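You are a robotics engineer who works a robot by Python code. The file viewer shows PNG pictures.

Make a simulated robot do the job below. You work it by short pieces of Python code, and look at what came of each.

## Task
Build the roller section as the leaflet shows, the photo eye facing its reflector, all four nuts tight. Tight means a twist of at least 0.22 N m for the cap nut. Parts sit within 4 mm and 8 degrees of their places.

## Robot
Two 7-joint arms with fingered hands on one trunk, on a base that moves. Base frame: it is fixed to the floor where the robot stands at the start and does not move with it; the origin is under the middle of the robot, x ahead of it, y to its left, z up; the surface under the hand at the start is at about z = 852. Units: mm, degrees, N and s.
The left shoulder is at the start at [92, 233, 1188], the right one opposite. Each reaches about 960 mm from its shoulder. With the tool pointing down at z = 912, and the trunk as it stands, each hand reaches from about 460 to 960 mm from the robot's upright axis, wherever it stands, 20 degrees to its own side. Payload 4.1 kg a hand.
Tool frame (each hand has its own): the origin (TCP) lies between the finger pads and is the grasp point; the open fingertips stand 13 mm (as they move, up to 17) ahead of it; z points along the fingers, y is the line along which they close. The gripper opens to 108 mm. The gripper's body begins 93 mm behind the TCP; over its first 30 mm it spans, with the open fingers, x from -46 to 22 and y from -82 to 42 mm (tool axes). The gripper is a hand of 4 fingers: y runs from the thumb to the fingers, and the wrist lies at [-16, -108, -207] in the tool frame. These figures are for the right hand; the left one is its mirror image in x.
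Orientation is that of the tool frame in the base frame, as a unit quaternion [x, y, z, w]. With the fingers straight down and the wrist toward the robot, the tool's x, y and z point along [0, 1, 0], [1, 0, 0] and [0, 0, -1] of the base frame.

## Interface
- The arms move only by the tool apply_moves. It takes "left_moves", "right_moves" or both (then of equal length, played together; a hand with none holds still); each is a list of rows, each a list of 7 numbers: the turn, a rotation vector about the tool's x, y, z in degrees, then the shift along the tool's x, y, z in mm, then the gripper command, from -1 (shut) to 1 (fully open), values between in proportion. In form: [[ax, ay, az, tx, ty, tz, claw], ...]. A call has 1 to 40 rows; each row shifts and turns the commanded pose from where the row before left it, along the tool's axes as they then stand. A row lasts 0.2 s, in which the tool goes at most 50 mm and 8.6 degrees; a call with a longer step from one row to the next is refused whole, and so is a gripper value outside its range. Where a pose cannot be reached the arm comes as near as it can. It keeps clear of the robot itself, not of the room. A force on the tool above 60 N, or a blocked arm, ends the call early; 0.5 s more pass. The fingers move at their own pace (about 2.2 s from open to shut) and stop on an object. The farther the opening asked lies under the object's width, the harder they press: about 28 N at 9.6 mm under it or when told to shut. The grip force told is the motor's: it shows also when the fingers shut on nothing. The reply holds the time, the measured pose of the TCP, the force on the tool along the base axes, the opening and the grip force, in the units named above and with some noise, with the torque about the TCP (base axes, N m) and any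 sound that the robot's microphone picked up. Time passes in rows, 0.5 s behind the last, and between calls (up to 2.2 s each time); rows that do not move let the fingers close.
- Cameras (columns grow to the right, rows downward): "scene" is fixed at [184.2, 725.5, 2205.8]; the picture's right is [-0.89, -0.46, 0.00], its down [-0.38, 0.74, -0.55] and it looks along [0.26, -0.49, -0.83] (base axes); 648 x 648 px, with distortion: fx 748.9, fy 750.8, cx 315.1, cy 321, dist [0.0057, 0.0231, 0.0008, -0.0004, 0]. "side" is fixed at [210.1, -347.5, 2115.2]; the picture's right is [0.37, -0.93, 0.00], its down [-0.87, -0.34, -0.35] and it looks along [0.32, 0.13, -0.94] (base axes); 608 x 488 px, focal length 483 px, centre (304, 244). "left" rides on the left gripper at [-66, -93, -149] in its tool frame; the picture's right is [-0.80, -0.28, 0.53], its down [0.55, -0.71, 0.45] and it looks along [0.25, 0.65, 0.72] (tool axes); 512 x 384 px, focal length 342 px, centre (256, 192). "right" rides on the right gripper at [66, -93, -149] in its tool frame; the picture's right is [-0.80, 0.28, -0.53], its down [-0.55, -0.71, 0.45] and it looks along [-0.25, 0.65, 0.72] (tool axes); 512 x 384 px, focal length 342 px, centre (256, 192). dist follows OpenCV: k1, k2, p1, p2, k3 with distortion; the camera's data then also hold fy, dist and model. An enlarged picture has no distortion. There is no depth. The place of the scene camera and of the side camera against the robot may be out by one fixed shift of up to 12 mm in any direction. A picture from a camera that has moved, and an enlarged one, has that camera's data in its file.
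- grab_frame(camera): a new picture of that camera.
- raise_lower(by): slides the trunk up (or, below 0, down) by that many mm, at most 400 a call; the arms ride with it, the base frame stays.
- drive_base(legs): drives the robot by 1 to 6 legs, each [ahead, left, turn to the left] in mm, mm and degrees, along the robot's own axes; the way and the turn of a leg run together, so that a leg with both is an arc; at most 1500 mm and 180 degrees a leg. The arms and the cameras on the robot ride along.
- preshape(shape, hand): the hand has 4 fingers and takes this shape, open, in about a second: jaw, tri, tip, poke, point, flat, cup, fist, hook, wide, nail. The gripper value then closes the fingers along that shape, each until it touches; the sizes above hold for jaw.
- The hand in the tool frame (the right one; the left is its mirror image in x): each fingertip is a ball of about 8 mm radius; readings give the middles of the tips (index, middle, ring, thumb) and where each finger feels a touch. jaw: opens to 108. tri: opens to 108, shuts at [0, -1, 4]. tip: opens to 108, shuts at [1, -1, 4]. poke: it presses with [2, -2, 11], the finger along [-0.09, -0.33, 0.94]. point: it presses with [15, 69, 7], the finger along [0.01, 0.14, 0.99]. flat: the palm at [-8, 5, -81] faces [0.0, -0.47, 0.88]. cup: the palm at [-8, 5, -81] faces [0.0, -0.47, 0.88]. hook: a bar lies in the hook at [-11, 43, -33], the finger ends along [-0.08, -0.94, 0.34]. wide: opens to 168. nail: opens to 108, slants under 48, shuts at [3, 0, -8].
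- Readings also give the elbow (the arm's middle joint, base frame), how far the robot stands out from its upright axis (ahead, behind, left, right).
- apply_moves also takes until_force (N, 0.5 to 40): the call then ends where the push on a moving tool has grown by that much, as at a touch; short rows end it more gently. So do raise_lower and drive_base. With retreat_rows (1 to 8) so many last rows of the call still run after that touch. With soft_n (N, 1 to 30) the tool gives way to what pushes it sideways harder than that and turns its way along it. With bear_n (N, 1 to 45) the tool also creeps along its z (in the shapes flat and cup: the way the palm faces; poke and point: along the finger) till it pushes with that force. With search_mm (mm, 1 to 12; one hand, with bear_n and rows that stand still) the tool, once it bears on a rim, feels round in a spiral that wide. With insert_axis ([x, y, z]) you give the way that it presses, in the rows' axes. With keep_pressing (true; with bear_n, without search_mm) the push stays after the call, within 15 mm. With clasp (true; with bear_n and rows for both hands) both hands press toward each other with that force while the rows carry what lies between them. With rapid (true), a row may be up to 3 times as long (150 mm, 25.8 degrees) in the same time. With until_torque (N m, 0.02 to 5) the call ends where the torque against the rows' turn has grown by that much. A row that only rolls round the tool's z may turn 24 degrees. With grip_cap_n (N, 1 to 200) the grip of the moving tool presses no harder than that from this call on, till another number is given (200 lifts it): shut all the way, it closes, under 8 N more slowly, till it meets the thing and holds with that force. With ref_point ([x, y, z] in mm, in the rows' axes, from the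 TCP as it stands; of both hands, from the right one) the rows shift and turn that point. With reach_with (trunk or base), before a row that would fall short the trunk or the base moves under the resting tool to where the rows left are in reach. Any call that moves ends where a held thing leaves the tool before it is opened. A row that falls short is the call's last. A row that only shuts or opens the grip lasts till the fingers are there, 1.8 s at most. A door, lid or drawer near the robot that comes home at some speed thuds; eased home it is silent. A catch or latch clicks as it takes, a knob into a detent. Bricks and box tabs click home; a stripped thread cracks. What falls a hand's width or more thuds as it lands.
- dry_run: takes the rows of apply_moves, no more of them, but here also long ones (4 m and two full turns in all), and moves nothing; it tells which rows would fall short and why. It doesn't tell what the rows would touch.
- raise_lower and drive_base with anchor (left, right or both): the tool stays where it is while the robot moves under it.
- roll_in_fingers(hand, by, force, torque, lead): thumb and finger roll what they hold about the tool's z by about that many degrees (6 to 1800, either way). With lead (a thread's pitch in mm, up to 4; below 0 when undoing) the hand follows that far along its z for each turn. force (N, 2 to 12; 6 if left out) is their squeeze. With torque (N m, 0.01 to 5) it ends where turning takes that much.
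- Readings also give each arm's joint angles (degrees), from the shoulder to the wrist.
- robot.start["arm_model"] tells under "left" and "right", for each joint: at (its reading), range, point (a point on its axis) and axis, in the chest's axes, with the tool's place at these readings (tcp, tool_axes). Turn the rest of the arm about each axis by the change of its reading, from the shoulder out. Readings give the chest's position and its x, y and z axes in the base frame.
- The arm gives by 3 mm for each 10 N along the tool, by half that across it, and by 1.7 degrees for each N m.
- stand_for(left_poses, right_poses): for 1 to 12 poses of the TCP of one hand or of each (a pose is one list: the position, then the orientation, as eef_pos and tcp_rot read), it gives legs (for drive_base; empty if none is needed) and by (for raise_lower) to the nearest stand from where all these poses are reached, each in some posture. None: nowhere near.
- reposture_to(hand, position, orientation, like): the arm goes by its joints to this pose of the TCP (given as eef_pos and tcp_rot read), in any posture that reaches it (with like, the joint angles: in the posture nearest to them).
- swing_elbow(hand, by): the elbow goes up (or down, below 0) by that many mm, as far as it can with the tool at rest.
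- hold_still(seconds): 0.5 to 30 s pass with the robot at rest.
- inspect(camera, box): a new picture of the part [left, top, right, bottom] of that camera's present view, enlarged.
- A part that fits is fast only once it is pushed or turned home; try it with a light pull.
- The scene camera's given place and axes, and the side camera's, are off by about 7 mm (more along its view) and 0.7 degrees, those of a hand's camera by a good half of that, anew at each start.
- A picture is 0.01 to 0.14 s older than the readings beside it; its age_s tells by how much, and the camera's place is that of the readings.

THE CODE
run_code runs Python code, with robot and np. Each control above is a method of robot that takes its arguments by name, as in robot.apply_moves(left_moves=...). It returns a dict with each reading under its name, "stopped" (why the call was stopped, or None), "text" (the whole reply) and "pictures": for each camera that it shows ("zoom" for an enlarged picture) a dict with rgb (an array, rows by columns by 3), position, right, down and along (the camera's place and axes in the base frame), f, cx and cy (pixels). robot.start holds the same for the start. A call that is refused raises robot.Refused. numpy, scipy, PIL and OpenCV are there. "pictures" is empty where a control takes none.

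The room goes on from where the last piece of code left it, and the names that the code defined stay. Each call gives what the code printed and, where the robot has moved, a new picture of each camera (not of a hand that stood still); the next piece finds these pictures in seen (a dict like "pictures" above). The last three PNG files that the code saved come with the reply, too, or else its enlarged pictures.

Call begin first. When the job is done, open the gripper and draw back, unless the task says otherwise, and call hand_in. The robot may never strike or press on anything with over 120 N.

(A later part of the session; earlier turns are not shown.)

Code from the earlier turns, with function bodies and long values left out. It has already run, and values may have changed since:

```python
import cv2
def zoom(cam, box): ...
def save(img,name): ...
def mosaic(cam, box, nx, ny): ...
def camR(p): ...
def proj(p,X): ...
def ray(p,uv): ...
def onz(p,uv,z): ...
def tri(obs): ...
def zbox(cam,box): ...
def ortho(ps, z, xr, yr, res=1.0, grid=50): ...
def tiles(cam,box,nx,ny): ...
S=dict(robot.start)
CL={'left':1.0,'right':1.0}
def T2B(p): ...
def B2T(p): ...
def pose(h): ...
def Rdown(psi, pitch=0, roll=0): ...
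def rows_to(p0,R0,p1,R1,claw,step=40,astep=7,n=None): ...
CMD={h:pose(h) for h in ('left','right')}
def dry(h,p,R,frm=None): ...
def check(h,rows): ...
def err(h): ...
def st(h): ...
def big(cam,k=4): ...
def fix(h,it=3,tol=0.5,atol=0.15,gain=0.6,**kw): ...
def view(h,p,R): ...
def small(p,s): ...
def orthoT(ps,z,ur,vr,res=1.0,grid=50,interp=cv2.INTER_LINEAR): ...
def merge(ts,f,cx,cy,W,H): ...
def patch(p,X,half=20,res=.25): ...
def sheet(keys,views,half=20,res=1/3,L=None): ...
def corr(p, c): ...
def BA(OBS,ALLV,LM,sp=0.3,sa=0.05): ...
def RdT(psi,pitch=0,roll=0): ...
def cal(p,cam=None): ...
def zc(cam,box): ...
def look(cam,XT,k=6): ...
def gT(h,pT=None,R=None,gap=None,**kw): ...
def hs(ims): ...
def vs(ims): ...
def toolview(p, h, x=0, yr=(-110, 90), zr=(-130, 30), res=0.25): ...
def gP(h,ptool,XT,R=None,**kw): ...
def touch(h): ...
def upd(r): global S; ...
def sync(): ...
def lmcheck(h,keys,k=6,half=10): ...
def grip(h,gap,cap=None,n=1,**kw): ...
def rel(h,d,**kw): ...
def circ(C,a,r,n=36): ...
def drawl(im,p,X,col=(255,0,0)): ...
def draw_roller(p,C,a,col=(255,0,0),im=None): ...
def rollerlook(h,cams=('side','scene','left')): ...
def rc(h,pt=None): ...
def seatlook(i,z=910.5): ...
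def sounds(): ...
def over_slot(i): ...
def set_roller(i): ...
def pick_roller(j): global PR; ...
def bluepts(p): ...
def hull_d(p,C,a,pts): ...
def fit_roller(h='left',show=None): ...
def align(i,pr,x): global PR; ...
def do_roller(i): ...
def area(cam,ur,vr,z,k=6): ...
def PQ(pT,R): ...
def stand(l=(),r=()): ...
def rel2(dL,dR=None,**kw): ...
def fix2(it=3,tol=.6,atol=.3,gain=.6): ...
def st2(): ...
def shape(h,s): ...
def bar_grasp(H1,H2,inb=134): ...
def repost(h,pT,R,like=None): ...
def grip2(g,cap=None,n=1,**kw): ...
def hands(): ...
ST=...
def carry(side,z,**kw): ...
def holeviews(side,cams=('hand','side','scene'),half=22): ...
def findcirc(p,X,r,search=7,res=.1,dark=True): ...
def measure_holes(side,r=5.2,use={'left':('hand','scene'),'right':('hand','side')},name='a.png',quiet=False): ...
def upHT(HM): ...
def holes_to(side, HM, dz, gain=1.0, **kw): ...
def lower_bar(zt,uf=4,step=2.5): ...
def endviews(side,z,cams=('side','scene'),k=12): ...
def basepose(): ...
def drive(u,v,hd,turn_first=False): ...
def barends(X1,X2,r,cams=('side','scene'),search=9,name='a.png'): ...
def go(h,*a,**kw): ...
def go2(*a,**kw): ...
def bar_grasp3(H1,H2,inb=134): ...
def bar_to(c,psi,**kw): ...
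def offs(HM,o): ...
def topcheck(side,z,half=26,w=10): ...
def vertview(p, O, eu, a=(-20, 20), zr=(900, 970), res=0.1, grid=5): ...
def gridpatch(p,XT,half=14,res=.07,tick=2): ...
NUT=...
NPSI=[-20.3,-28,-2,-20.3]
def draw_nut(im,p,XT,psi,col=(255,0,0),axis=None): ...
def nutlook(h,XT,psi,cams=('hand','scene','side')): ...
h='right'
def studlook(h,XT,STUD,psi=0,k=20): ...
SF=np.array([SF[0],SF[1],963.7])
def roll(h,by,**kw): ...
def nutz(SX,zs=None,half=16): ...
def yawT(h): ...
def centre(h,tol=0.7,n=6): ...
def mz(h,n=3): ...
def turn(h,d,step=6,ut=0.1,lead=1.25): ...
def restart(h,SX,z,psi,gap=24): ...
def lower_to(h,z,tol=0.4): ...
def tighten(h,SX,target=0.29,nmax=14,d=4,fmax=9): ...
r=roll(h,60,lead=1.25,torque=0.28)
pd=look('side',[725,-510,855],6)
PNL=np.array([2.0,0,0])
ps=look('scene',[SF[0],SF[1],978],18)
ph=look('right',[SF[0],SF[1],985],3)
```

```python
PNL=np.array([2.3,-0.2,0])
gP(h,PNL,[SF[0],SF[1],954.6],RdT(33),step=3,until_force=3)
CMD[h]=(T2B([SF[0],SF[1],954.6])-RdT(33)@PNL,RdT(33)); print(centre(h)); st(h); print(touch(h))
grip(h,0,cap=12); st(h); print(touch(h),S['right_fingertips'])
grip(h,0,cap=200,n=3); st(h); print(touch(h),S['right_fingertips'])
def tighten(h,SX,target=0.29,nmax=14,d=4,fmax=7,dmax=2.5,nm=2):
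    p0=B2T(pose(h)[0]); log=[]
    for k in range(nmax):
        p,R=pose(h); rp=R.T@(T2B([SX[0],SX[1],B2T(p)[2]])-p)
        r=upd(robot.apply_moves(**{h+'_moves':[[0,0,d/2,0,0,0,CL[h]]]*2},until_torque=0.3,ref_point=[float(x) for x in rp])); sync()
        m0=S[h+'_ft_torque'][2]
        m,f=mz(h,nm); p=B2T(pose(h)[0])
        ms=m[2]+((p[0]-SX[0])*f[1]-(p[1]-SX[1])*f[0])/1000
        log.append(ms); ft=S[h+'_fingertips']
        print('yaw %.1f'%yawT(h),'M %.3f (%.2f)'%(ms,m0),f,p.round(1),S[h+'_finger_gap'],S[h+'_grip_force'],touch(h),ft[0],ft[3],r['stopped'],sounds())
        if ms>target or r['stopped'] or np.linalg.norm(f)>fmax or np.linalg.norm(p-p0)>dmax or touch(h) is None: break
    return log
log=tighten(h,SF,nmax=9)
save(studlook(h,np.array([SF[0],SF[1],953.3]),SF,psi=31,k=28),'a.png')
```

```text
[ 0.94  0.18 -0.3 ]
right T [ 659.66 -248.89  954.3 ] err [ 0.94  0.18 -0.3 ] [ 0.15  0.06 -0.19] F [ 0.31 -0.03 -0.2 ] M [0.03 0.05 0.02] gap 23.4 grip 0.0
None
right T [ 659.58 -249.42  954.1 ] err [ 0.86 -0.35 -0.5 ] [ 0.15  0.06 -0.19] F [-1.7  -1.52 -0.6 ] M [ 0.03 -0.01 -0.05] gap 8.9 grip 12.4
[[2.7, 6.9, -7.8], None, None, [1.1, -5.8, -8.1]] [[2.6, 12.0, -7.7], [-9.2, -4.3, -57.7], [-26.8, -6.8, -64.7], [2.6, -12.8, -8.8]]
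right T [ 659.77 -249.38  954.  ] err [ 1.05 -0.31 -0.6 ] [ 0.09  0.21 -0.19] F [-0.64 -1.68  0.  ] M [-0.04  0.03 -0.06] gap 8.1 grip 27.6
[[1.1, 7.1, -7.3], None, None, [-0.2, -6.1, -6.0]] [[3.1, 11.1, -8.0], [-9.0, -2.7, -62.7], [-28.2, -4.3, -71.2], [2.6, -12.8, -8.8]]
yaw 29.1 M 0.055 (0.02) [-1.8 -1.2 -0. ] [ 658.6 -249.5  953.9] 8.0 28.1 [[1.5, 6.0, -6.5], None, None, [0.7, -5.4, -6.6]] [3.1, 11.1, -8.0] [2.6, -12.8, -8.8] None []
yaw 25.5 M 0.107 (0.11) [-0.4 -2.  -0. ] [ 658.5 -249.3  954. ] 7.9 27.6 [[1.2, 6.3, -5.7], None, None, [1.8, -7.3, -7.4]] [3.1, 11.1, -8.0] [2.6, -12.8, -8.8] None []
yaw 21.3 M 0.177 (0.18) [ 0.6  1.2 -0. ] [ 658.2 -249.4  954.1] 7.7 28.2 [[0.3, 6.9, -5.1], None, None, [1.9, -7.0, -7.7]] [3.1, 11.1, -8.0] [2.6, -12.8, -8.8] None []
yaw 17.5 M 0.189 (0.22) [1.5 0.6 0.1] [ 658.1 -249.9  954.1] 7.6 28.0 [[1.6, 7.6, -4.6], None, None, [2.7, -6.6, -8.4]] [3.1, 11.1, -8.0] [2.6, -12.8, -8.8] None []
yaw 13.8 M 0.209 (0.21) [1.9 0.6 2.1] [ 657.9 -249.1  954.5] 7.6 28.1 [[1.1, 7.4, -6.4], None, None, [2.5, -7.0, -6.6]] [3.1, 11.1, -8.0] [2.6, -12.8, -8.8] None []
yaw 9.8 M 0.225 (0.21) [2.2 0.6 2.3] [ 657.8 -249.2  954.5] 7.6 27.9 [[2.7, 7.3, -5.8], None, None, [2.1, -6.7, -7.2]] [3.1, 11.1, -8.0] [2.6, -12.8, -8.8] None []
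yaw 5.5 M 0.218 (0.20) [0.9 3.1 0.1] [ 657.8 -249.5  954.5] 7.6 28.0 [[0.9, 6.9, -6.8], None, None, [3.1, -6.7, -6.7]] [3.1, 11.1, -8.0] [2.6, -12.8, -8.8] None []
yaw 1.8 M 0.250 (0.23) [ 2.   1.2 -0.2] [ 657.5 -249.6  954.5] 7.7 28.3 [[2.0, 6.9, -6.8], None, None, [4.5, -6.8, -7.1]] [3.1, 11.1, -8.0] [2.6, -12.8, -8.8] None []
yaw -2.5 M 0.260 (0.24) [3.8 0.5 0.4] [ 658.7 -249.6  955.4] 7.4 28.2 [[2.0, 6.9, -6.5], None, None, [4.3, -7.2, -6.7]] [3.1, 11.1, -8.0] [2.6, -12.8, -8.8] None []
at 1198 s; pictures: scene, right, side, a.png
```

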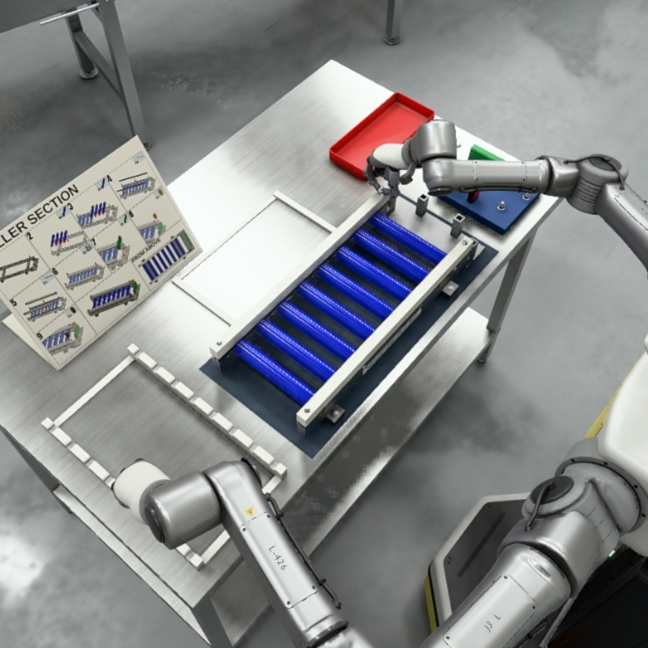

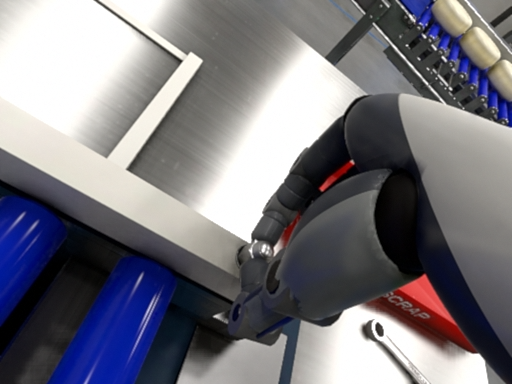

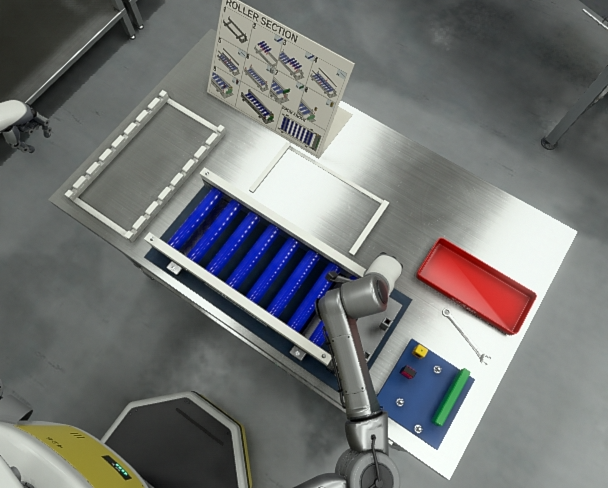

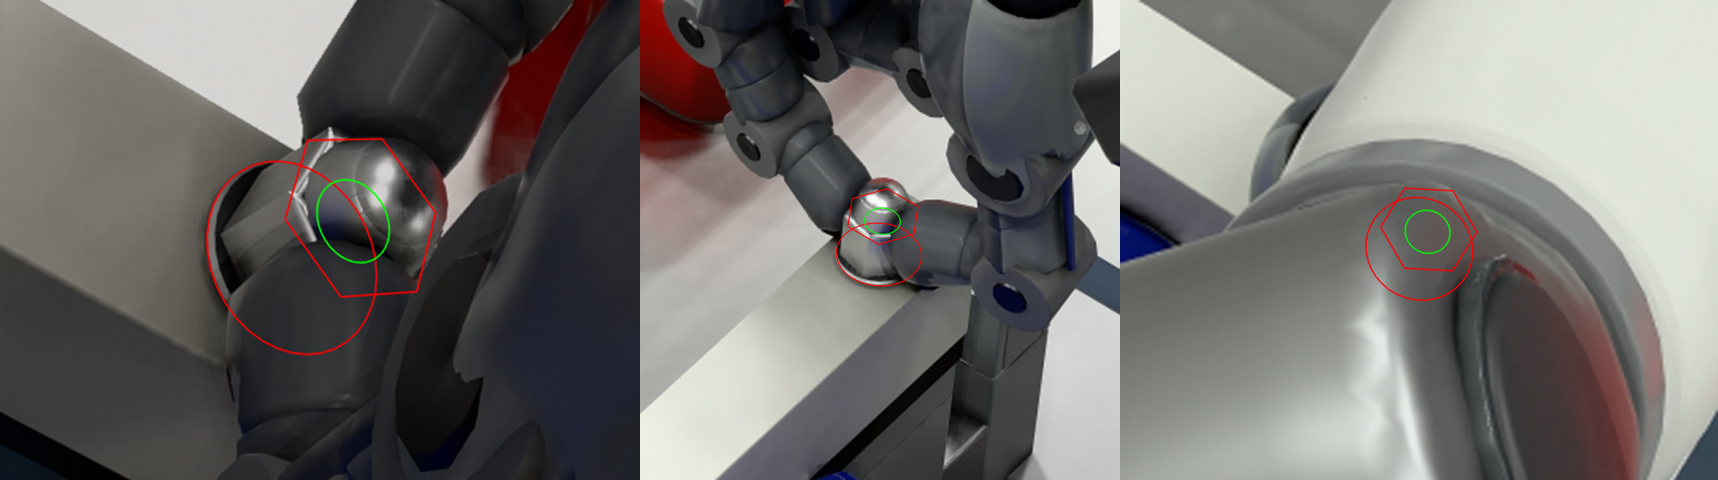

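```python
log=tighten(h,SF,nmax=6,target=0.295,nm=4)
save(studlook(h,np.array([SF[0],SF[1],953.3]),SF,psi=0,k=28),'a.png')
```

```text
yaw -6.5 M 0.256 (0.25) [1.9 0.9 0.1] [ 658.7 -249.9  955.4] 8.0 27.7 [[2.1, 7.2, -7.4], None, None, [4.2, -7.0, -7.6]] [3.1, 11.1, -8.0] [2.6, -12.8, -8.8] None []
yaw -10.8 M -0.017 (-0.04) [-2.2 -4.2  0.5] [ 656.5 -252.8  954.8] 7.7 27.9 [[5.2, 7.7, -4.7], None, None, [6.3, -6.3, -4.1]] [3.1, 11.1, -8.0] [2.6, -12.8, -8.8] None []
at 1204 s; pictures: scene, right, side, a.png
```

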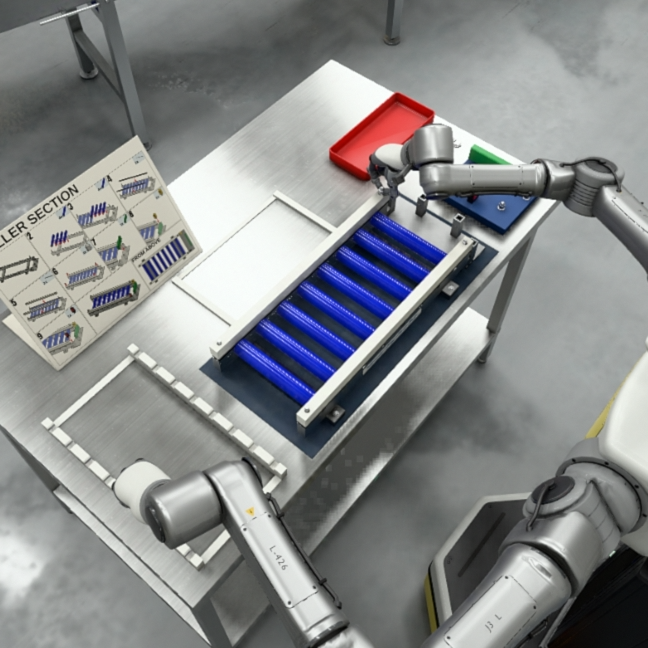

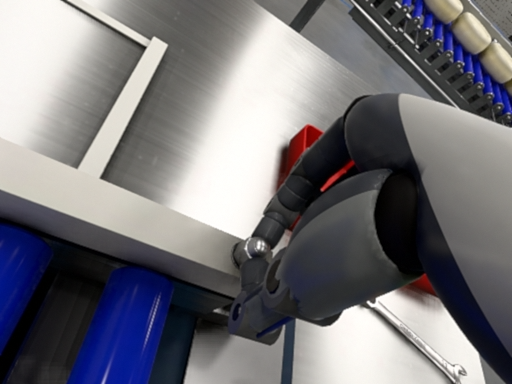

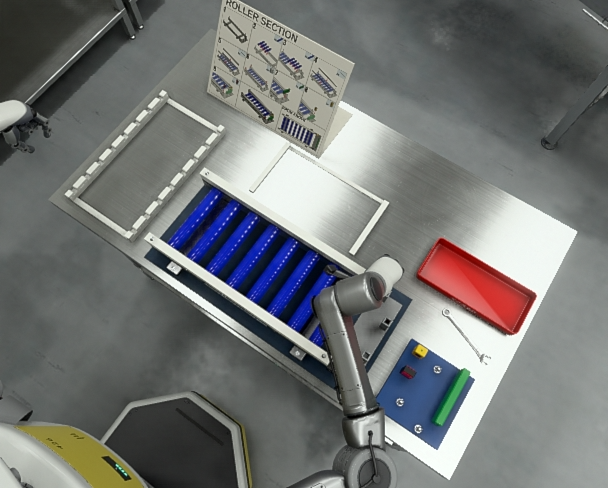

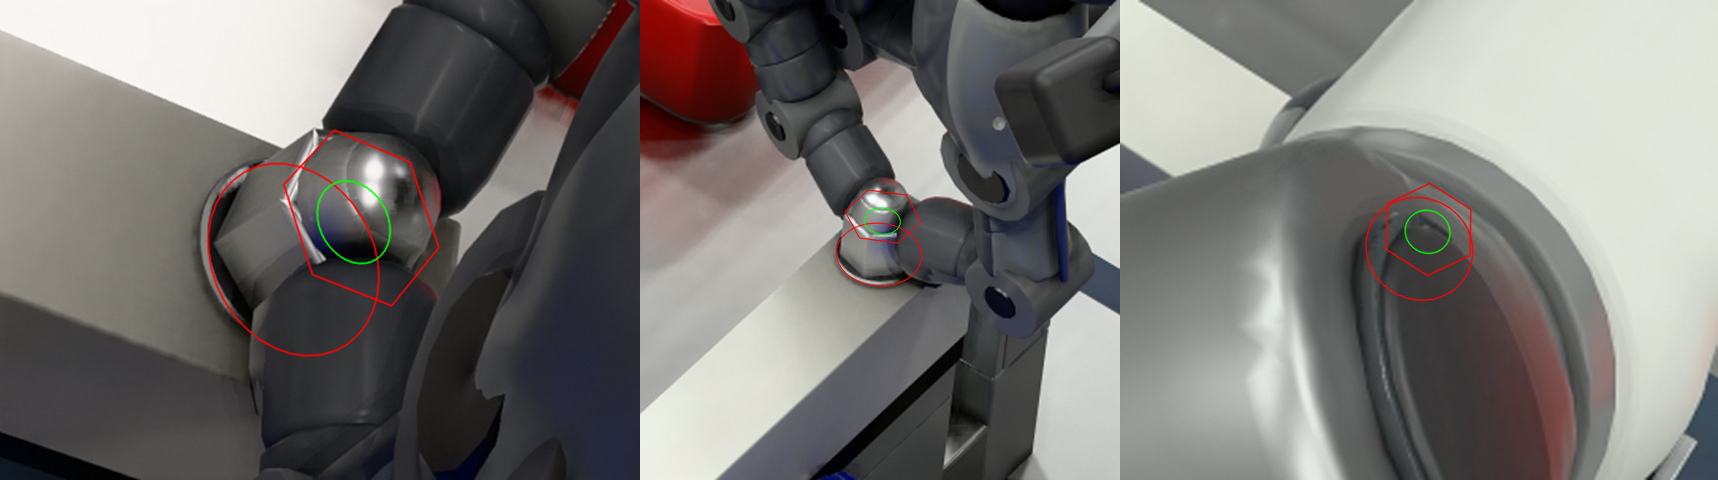

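```python
grip(h,26); sync(); rel(h,[0,0,35],step=8)
gT(h,[SF[0],SF[1],1000],RdT(25))
def hexview(SX,zb=953.3,cam='scene',k=34,res=.04):
    p=look(cam,[SX[0],SX[1],zb+8],k)
    o=B2T(p['position']); d=np.array([SX[0]-o[0],SX[1]-o[1]]); d/=np.linalg.norm(d)
    eu=np.array([d[1],-d[0]]); az=np.degrees(np.arctan2(-d[1],-d[0]))
    v=vertview(p,SX,eu,(-11,11),(zb-10,zb+25),res=res,grid=5)
    return v,az
def hexang(SX,zb=953.3,show=True):
    v,az=hexview(SX,zb); res=.04
    g=cv2.GaussianBlur(v.astype(np.float32),(0,0),2)
    r0=int((25-5.0)/res); r1=int((25+0.0)/res)
    gx=np.abs(np.diff(g[r0:r1].mean(0),axis=0)).sum(1); xs=-11+res*(np.arange(len(gx))+.5); gx[xs<-9.5]=0
    gx=np.sqrt(gx)
    best=[]
    for th in np.arange(-30,30,.25):
        for c in np.arange(-.8,.81,.05):
            a=np.radians(th+np.array([-120,-60,0,60,120])); x=7.42*np.sin(a)
            lo=x[:2].min(); hi=x[3:].max(); e=[x[2]]+[x[j] for j in (1,3) if abs(np.degrees(a[j]))<90]
            e=sorted(set(np.round(e+[lo,hi],3)))
            best.append((np.interp(np.array(e)+c,xs,gx).mean(),th,c,e))
    s,th,c,e=max(best,key=lambda b:b[0])
    for x in e:
        col=int((x+c+11)/res); cv2.line(v,(col,r0),(col,r0+25),(255,0,0),1); cv2.line(v,(col,r1-25),(col,r1),(255,0,0),1)
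    psi=(az+th-30+30)%60-30
    return psi,c,v
psi,c,v=hexang(SF); print(psi,c); save(v,'b.png')
```

```text
16.49811970668678 -0.34999999999999964
at 1210 s; pictures: scene, right, side, b.png
```

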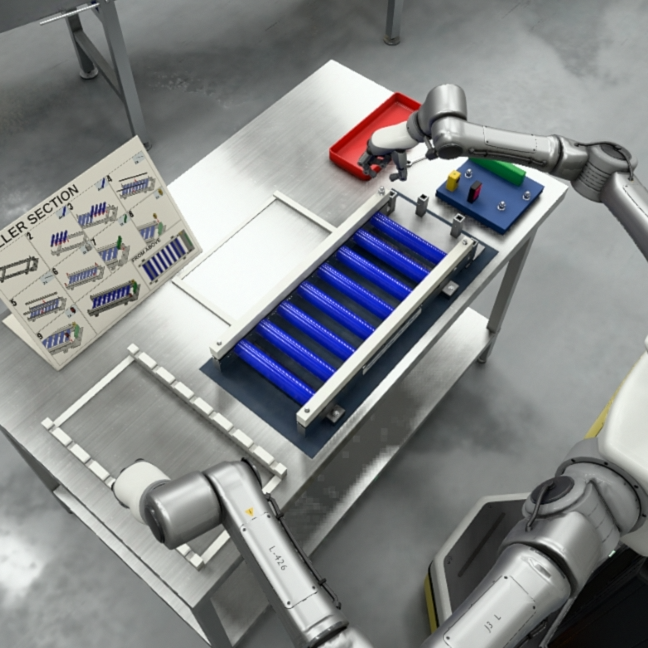

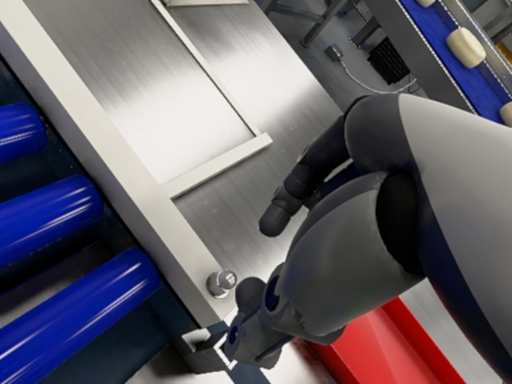

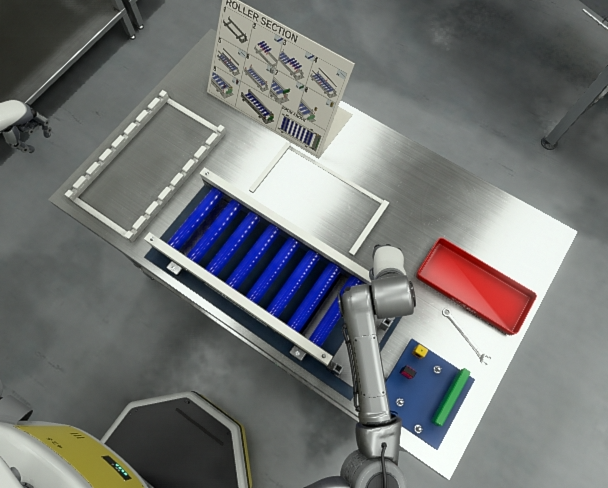

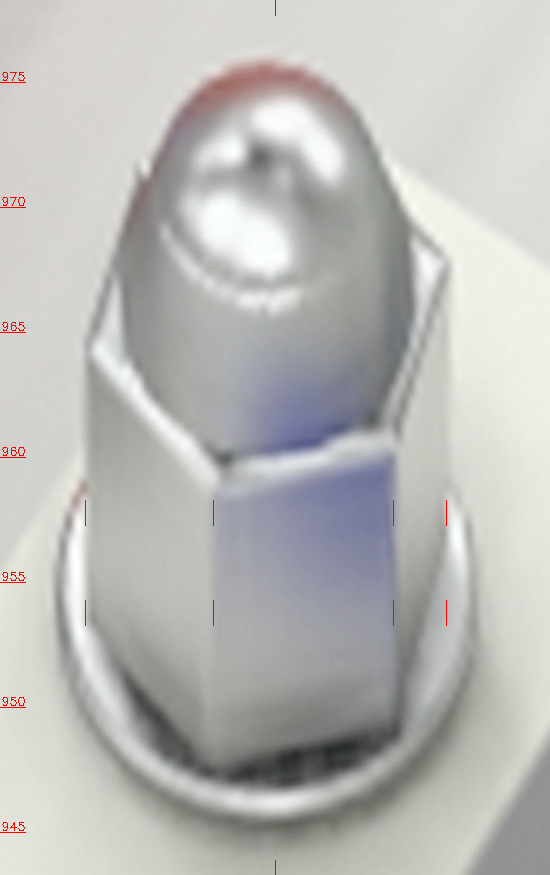

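```python
def nailon(h,SX,psi,px=2.0,z=954.4,py=-0.2):
    sg=1 if h=='right' else -1
    P=np.array([sg*px,py,0])
    gP(h,P,[SX[0],SX[1],985],RdT(psi),gap=22,step=15); centre(h)
    gP(h,P,[SX[0],SX[1],z],RdT(psi),step=3,until_force=3)
    CMD[h]=(T2B([SX[0],SX[1],z])-RdT(psi)@P,RdT(psi)); e=centre(h,0.6)
    grip(h,0,cap=12); grip(h,0,cap=200,n=3); sync()
    p,R=pose(h); print('e',e,'stud in tool',R.T@(T2B([SX[0],SX[1],953.3])-p)); st(h); print(touch(h),S[h+'_fingertips'])
def tighten(h,SX,target=0.29,steps=(4,)*14,fmax=7,dmax=2.5,nm=2):
    p0=B2T(pose(h)[0]); log=[]
    for d in steps:
        p,R=pose(h); rp=R.T@(T2B([SX[0],SX[1],B2T(p)[2]])-p); n=max(1,int(round(d/2)))
        r=upd(robot.apply_moves(**{h+'_moves':[[0,0,d/n,0,0,0,CL[h]]]*n},until_torque=0.33,ref_point=[float(x) for x in rp])); sync()
        m0=S[h+'_ft_torque'][2]
        m,f=mz(h,nm); p,R=pose(h); rp=R.T@(T2B([SX[0],SX[1],953.3])-p); ft=R.T@T2B(f); p=B2T(p)
        ms=(m[2]*nm+m0)/(nm+1)+((p[0]-SX[0])*f[1]-(p[1]-SX[1])*f[0])/1000
        log.append((yawT(h),ms))
        print('yaw %.1f'%yawT(h),'M %.3f'%ms,'Ftool',ft.round(1),'stud',rp.round(1),S[h+'_finger_gap'],S[h+'_grip_force'],touch(h),r['stopped'],sounds())
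        if ms>target or r['stopped'] or np.linalg.norm(f)>fmax or np.linalg.norm(p-p0)>dmax or touch(h) is None: break
        if len(log)>2 and ms<max(l[1] for l in log)-0.07: break
    return log
nailon(h,SF,18,px=1.8)
log=tighten(h,SF,steps=(6,6,4,3,3,3,3,3,3,3,3,3),target=0.295,nm=3)
```

```text
e [ 0.15 -0.33 -0.3 ] stud in tool [ 2.4  -0.62  0.8 ]
right T [ 658.63 -249.33  954.1 ] err [0. 0. 0.] [0. 0. 0.] F [-1.12 -1.38 -0.4 ] M [ 0.03 -0.13  0.  ] gap 8.0 grip 28.0
[[1.9, 8.4, -0.5], None, None, [-0.2, -6.5, -6.5]] [[2.2, 12.1, -6.5], [-8.7, -2.0, -62.7], [-27.5, -4.7, -69.6], [1.9, -12.0, -8.9]]
yaw 12.1 M 0.008 Ftool [-2.   2.7 -0.1] stud [2.3 0.7 1.4] 7.6 27.6 [[2.3, 7.9, -6.2], None, None, [1.5, -5.0, -7.6]] None []
yaw 6.4 M 0.154 Ftool [-0.7  3.6 -0.1] stud [2.3 0.6 1.4] 7.5 27.7 [[1.2, 8.2, -5.0], None, None, [1.8, -5.6, -8.3]] None []
yaw 2.7 M 0.228 Ftool [0.8 1.9 0.1] stud [2.6 0.4 1.5] 7.6 27.8 [[1.4, 7.7, -4.6], None, None, [3.5, -6.2, -7.0]] None []
yaw -0.5 M 0.235 Ftool [ 1.3  1.9 -0. ] stud [2.8 0.3 1.7] 6.9 27.9 [[1.9, 8.4, -4.6], None, None, [3.4, -6.8, -6.8]] None []
yaw -3.2 M 0.263 Ftool [ 1.2  2.1 -1.9] stud [2.8 0.3 1.6] 7.0 27.7 [[2.5, 8.8, -5.1], None, None, [4.0, -5.8, -7.0]] None []
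yaw -6.3 M 0.277 Ftool [-1.7  1.7 -2.2] stud [2.8 0.3 1.6] 7.2 27.8 [[1.9, 8.0, -6.0], None, None, [3.8, -6.1, -6.3]] None []
yaw -9.2 M 0.260 Ftool [-0.2  4.2 -2.5] stud [ 1.9 -0.3  1.7] 7.4 28.2 [[1.5, 7.4, -5.0], None, None, [4.4, -6.0, -7.2]] None []
yaw -12.1 M 0.276 Ftool [ 1.   1.7 -0.5] stud [ 1.8 -0.3  1.7] 7.5 27.8 [[1.5, 8.2, -5.9], None, None, [3.6, -6.5, -7.3]] None []
yaw -16.2 M 0.008 Ftool [-4.8 -0.5 -1.7] stud [4.4 0.  1.3] 7.5 28.3 [[5.4, 8.4, -5.9], None, None, [4.3, -6.0, -3.2]] None []
at 1244 s; pictures: scene, right, side
```

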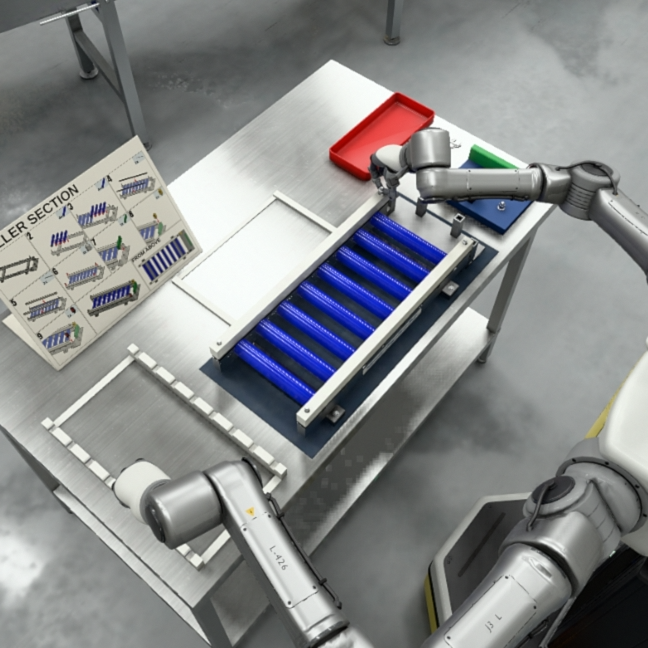

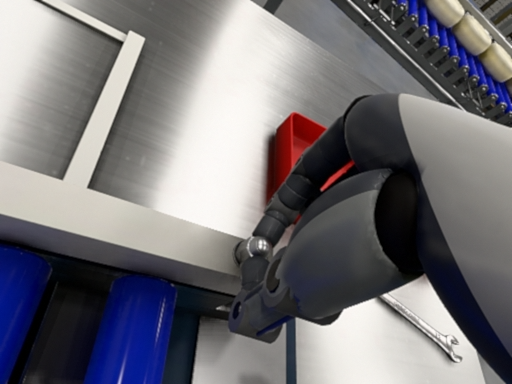

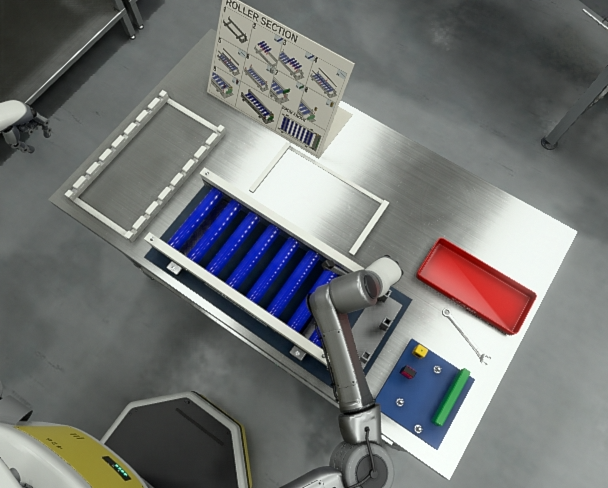

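```python
grip(h,26); sync(); rel(h,[0,0,35],step=8)
gT(h,[SF[0],SF[1],1010],RdT(25))
psi,c,v=hexang(SF); print(psi,c); save(v,'b.png')
HEX={'FR':psi}
shape(h,'tip'); grip(h,25)
def overnut(h,i,psi=None,z=905):
    psi=NPSI[i] if psi is None else psi
    gP(h,[0.5,-0.3,0],[NUT[i][0],NUT[i][1],1010],RdT(psi),step=35)
    gP(h,[0.5,-0.3,0],[NUT[i][0],NUT[i][1],z],RdT(psi),step=15); print(centre(h),S[h+'_joint angles'],B2T(S[h+'_elbow']))
i=0
overnut(h,i)
save(nutlook(h,NUT[i],NPSI[i]),'a.png')
```

```text
9.74811970668678 -0.2999999999999996
[-1.47 -0.87  0.  ] [21.0, 82.4, -32.8, 122.2, 42.8, -67.5, 71.8] [  42.84 -598.17 1125.9 ]
at 1261 s; pictures: scene, right, side, b.png, a.png
```

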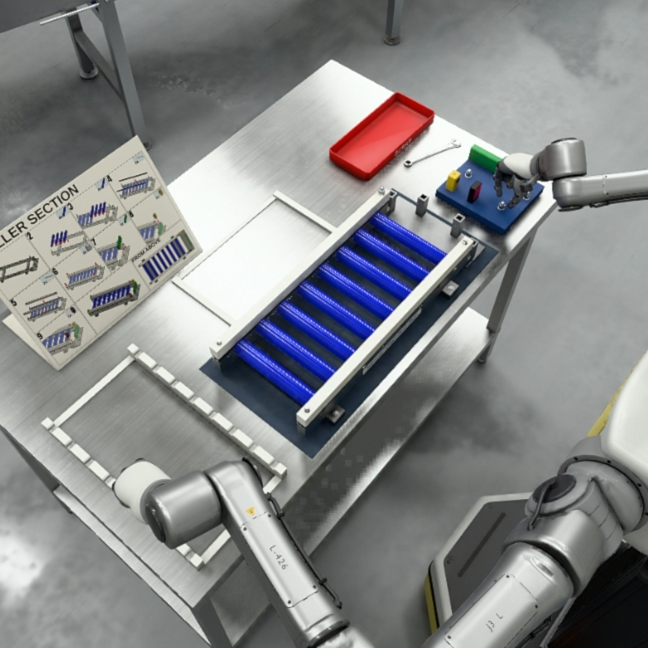

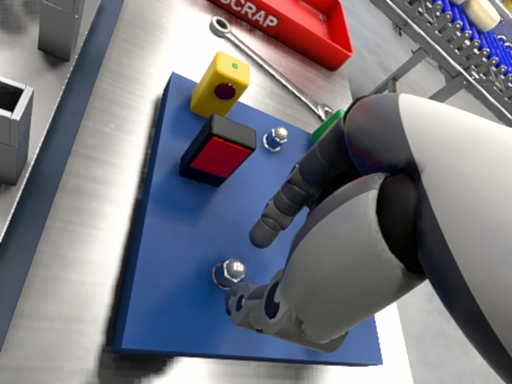

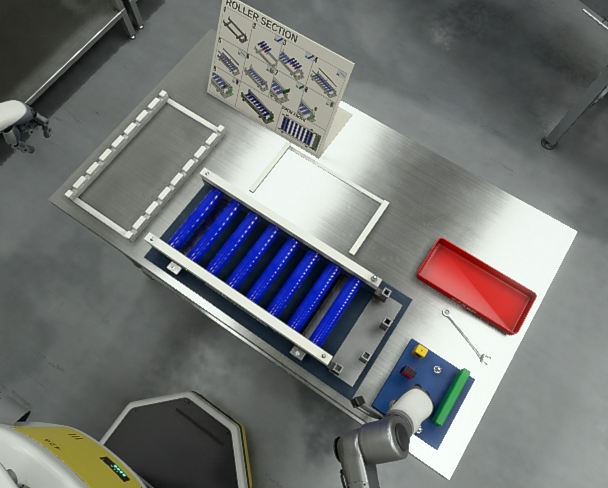

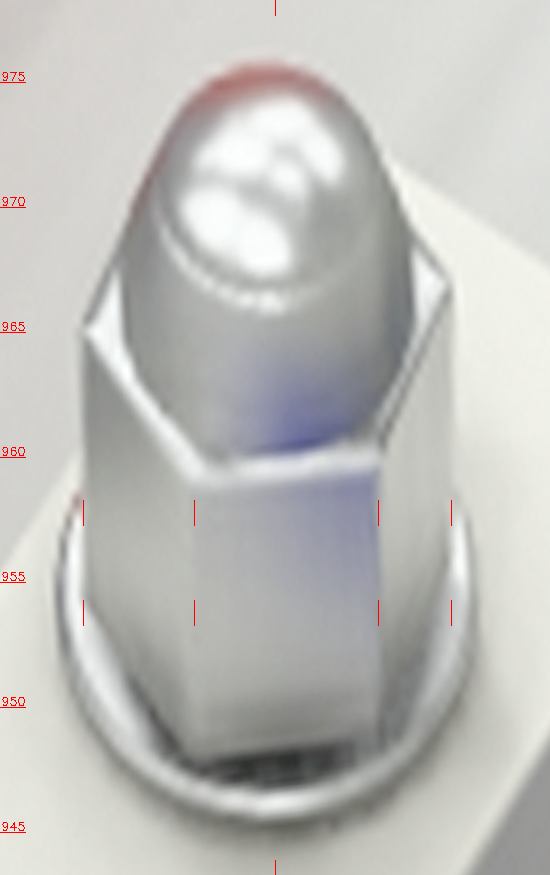

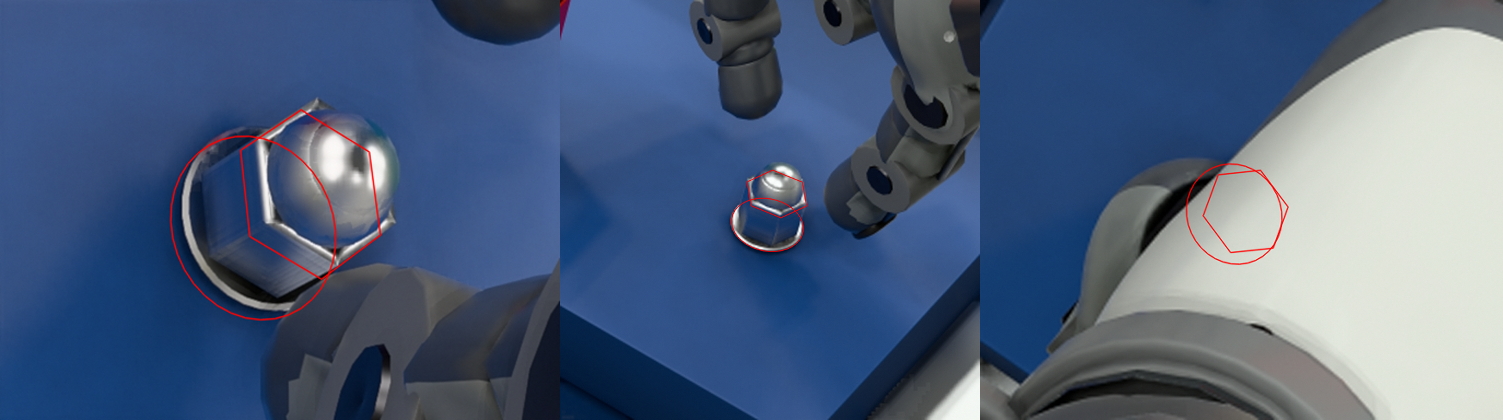

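```python
def downnut(h,i,psi=None,z=886.0):
    psi=NPSI[i] if psi is None else psi; P=np.array([0.5,-0.3,0])
    gP(h,P,[NUT[i][0],NUT[i][1],z+0.5],RdT(psi),step=5,until_force=3)
    CMD[h]=(T2B([NUT[i][0],NUT[i][1],z])-RdT(psi)@P,RdT(psi)); print(centre(h,0.7)); st(h); print(touch(h))
downnut(h,i)
a=nutlook(h,NUT[i],NPSI[i])
grip(h,0,cap=8); upd(robot.hold_still(seconds=0.5)); st(h); print(touch(h))
p,R=pose(h); PN=R.T@(T2B(NUT[i])-p); print('PN',PN)
save(vs([a,nutlook(h,NUT[i],NPSI[i])]),'a.png')
```

```text
[-0.63 -0.06  0.7 ]
right T [ 452.58 -457.84  886.7 ] err [-0.63 -0.06  0.7 ] [ 0.25  0.07 -0.12] F [ 0.6  -0.38  0.4 ] M [0.02 0.   0.04] gap 26.1 grip 0.1
None
right T [ 452.58 -457.84  886.5 ] err [-0.63 -0.06  0.5 ] [ 0.25  0.07 -0.12] F [-0.35 -0.28 -1.3 ] M [0.01 0.   0.04] gap 10.9 grip 8.2
[[1.6, 5.7, 3.4], None, None, [0.2, -6.8, 2.7]]
PN [ 0.72  0.3  14.2 ]
at 1268 s; pictures: scene, right, side, a.png
```

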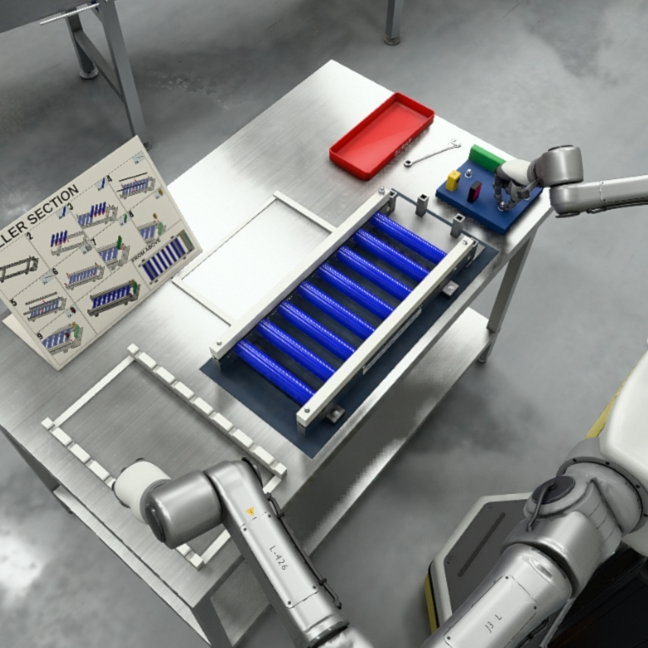

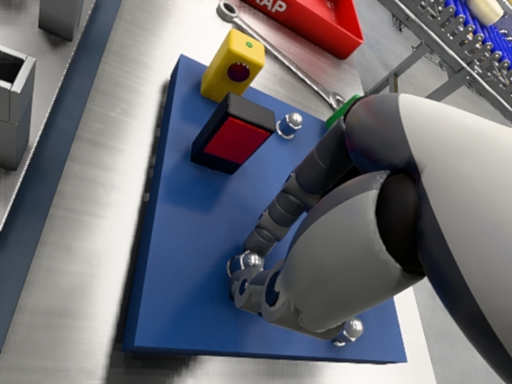

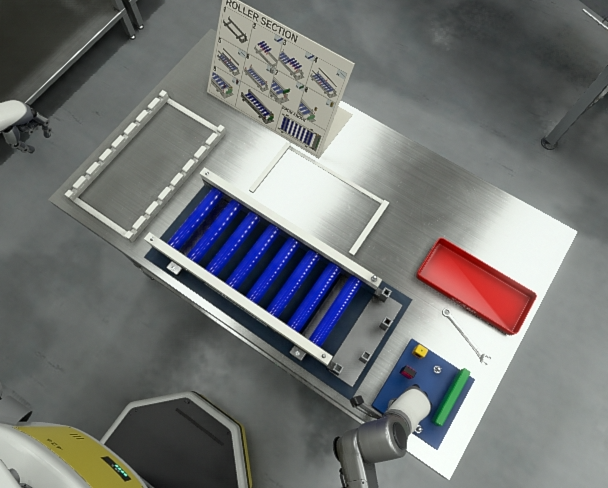

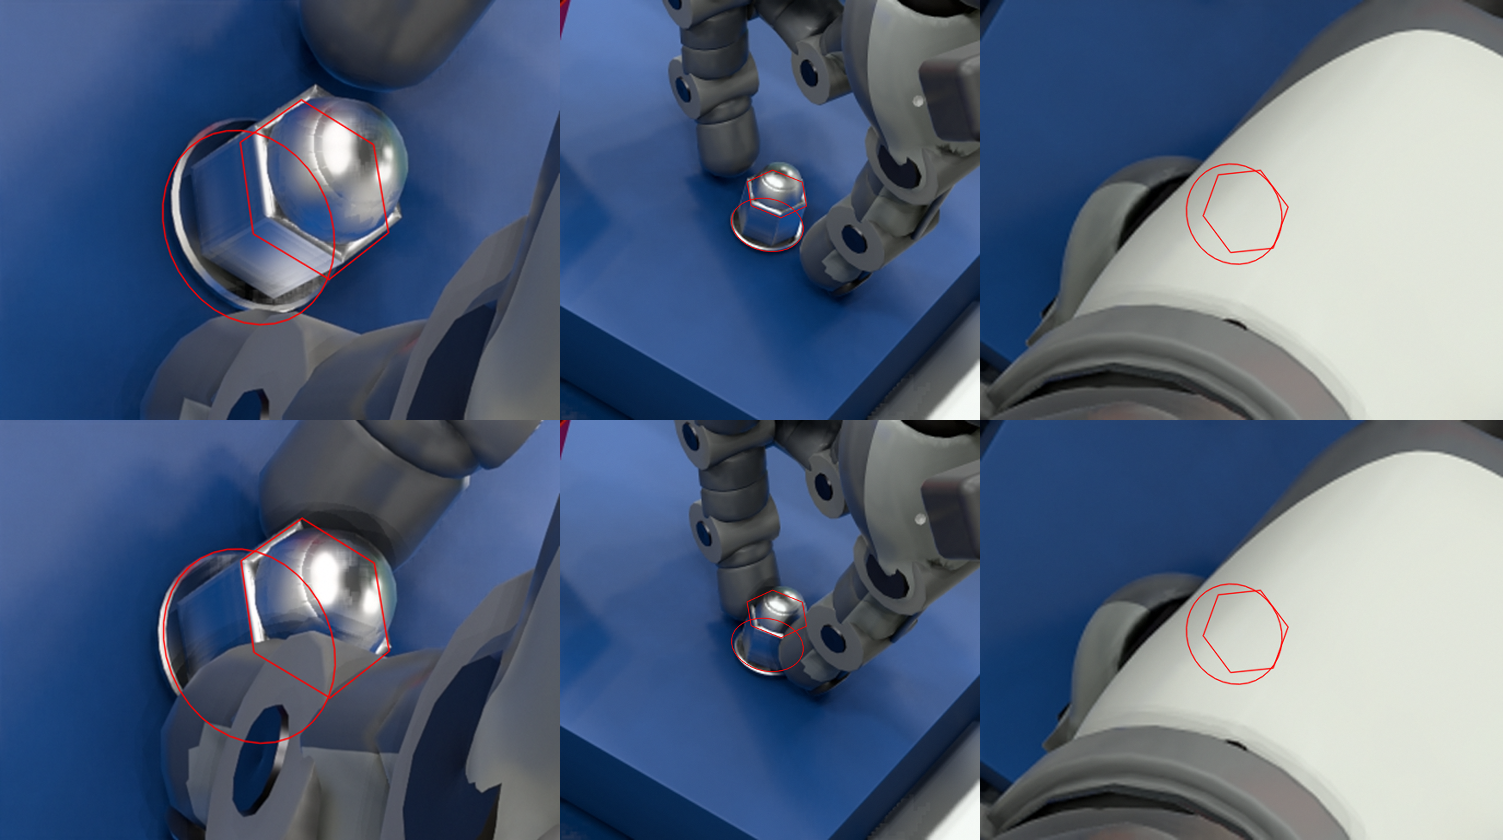

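```python
PN=np.array([0.6,-0.6,14.2])
rel(h,[0,0,24],step=6); rel(h,[0,0,95],step=20); print(touch(h))
SN=np.array(ST['N']['right'],float); print(SN)
gP(h,PN,[SN[0],SN[1],995],RdT(0),step=25)
gP(h,PN,[SN[0],SN[1],968],RdT(0),step=8)
print(centre(h,0.5)); st(h); print(touch(h), S['right_joint angles'],B2T(S['right_elbow']))
p,R=pose(h); X=B2T(p+R@PN); print(X)
save(studlook(h,X,SN,k=28),'a.png')
```

```text
[[1.6, 5.7, 4.2], None, None, [-0.1, -6.8, 2.7]]
[ 432.   -247.25  963.7 ]
[ 1.07 -0.03  0.5 ]
right T [ 433.67 -247.88  982.7 ] err [ 1.07 -0.03  0.5 ] [ 0.09 -0.07 -0.21] F [-0.61 -0.04 -0.3 ] M [0.01 0.   0.02] gap 10.9 grip 7.8
[[1.5, 6.2, 3.9], None, None, [-0.1, -6.7, 3.4]] [43.5, 68.6, -40.6, 138.8, 47.9, -88.4, 71.7] [ 152.48 -549.14 1100.7 ]
[ 433.09 -247.25  968.5 ]
at 1280 s; pictures: scene, right, side, a.png
```

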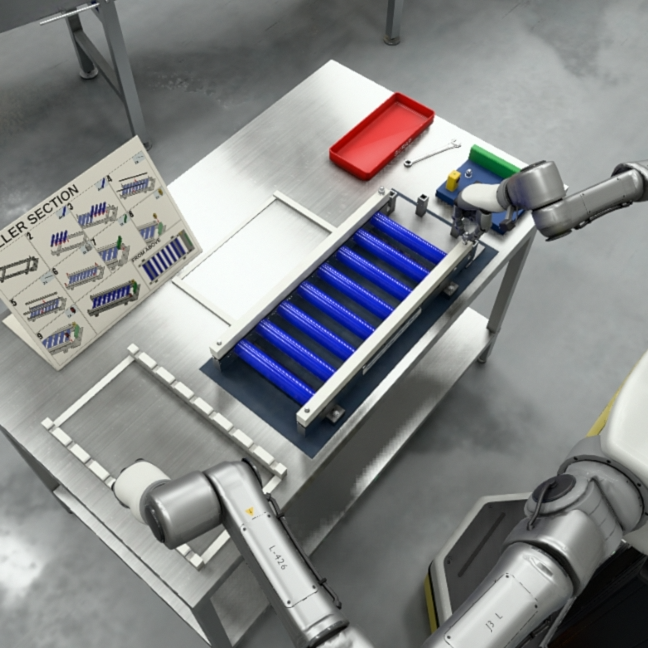

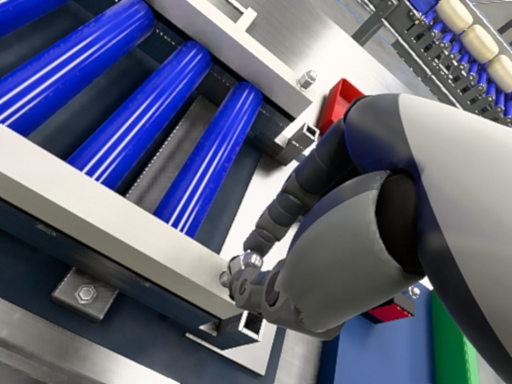

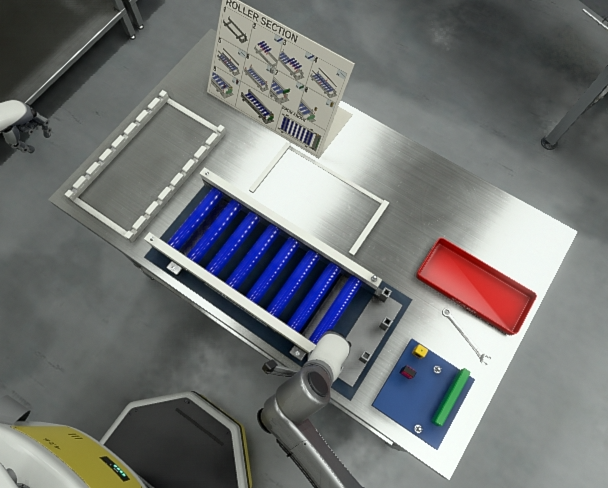

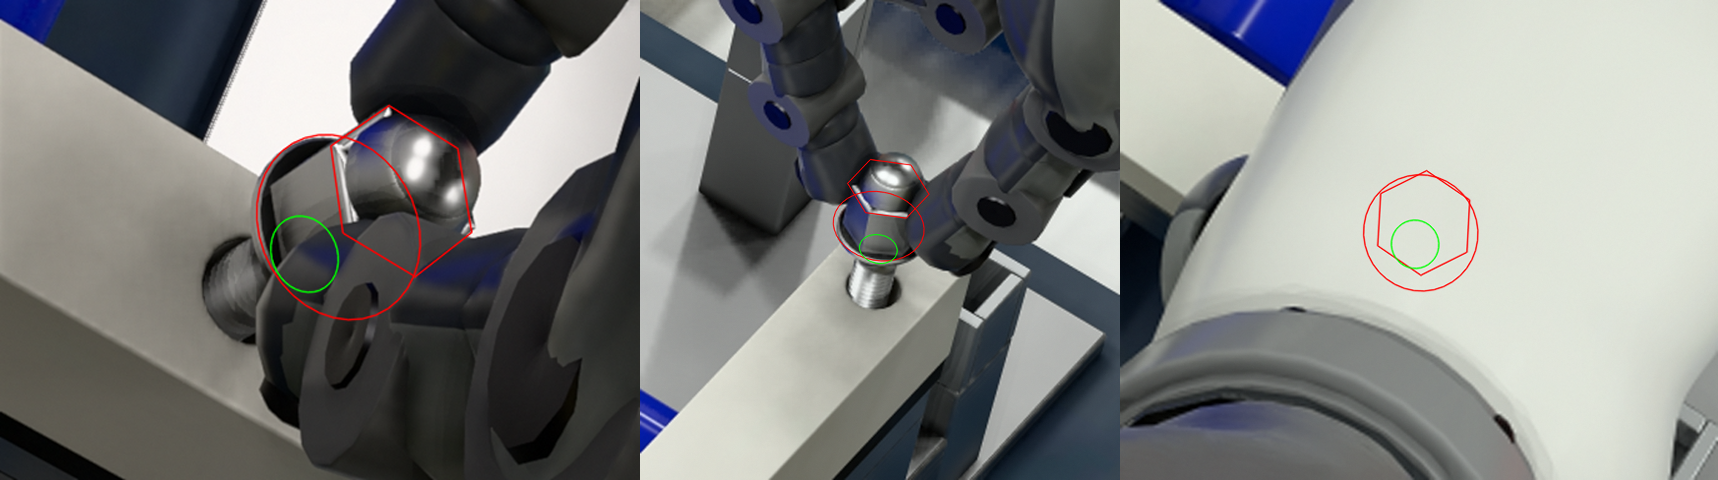

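```python
gP(h,PN,[SN[0]+0.3,SN[1],965.5],RdT(0),step=1.5); print(centre(h,0.6,3)); p,R=pose(h); print(B2T(p+R@PN))
r=gP(h,PN,[SN[0]+0.3,SN[1],956.5],RdT(0),step=1,until_force=2.5)
st(h); print(touch(h))
p,R=pose(h); X=B2T(p+R@PN); print(X)
save(studlook(h,X,SN,k=28),'a.png')
```

```text
[-0.09  1.01  0.2 ]
[ 432.18 -246.24  965.7 ]
STOPPED: stopped in row 9 (right hand): the force on the tool changed by as much as was asked; the commanded pose now lies on the row's line, as far along as the tool got
right T [ 433.16 -247.89  971.7 ] err [0. 0. 0.] [0. 0. 0.] F [-0.11  0.49  0.9 ] M [ 0.02  0.02 -0.01] gap 10.1 grip 8.1
[[0.4, 4.5, 3.8], None, None, [0.3, -8.5, 2.9]]
[ 432.52 -247.29  957.5 ]
at 1287 s; pictures: scene, right, side, a.png
```

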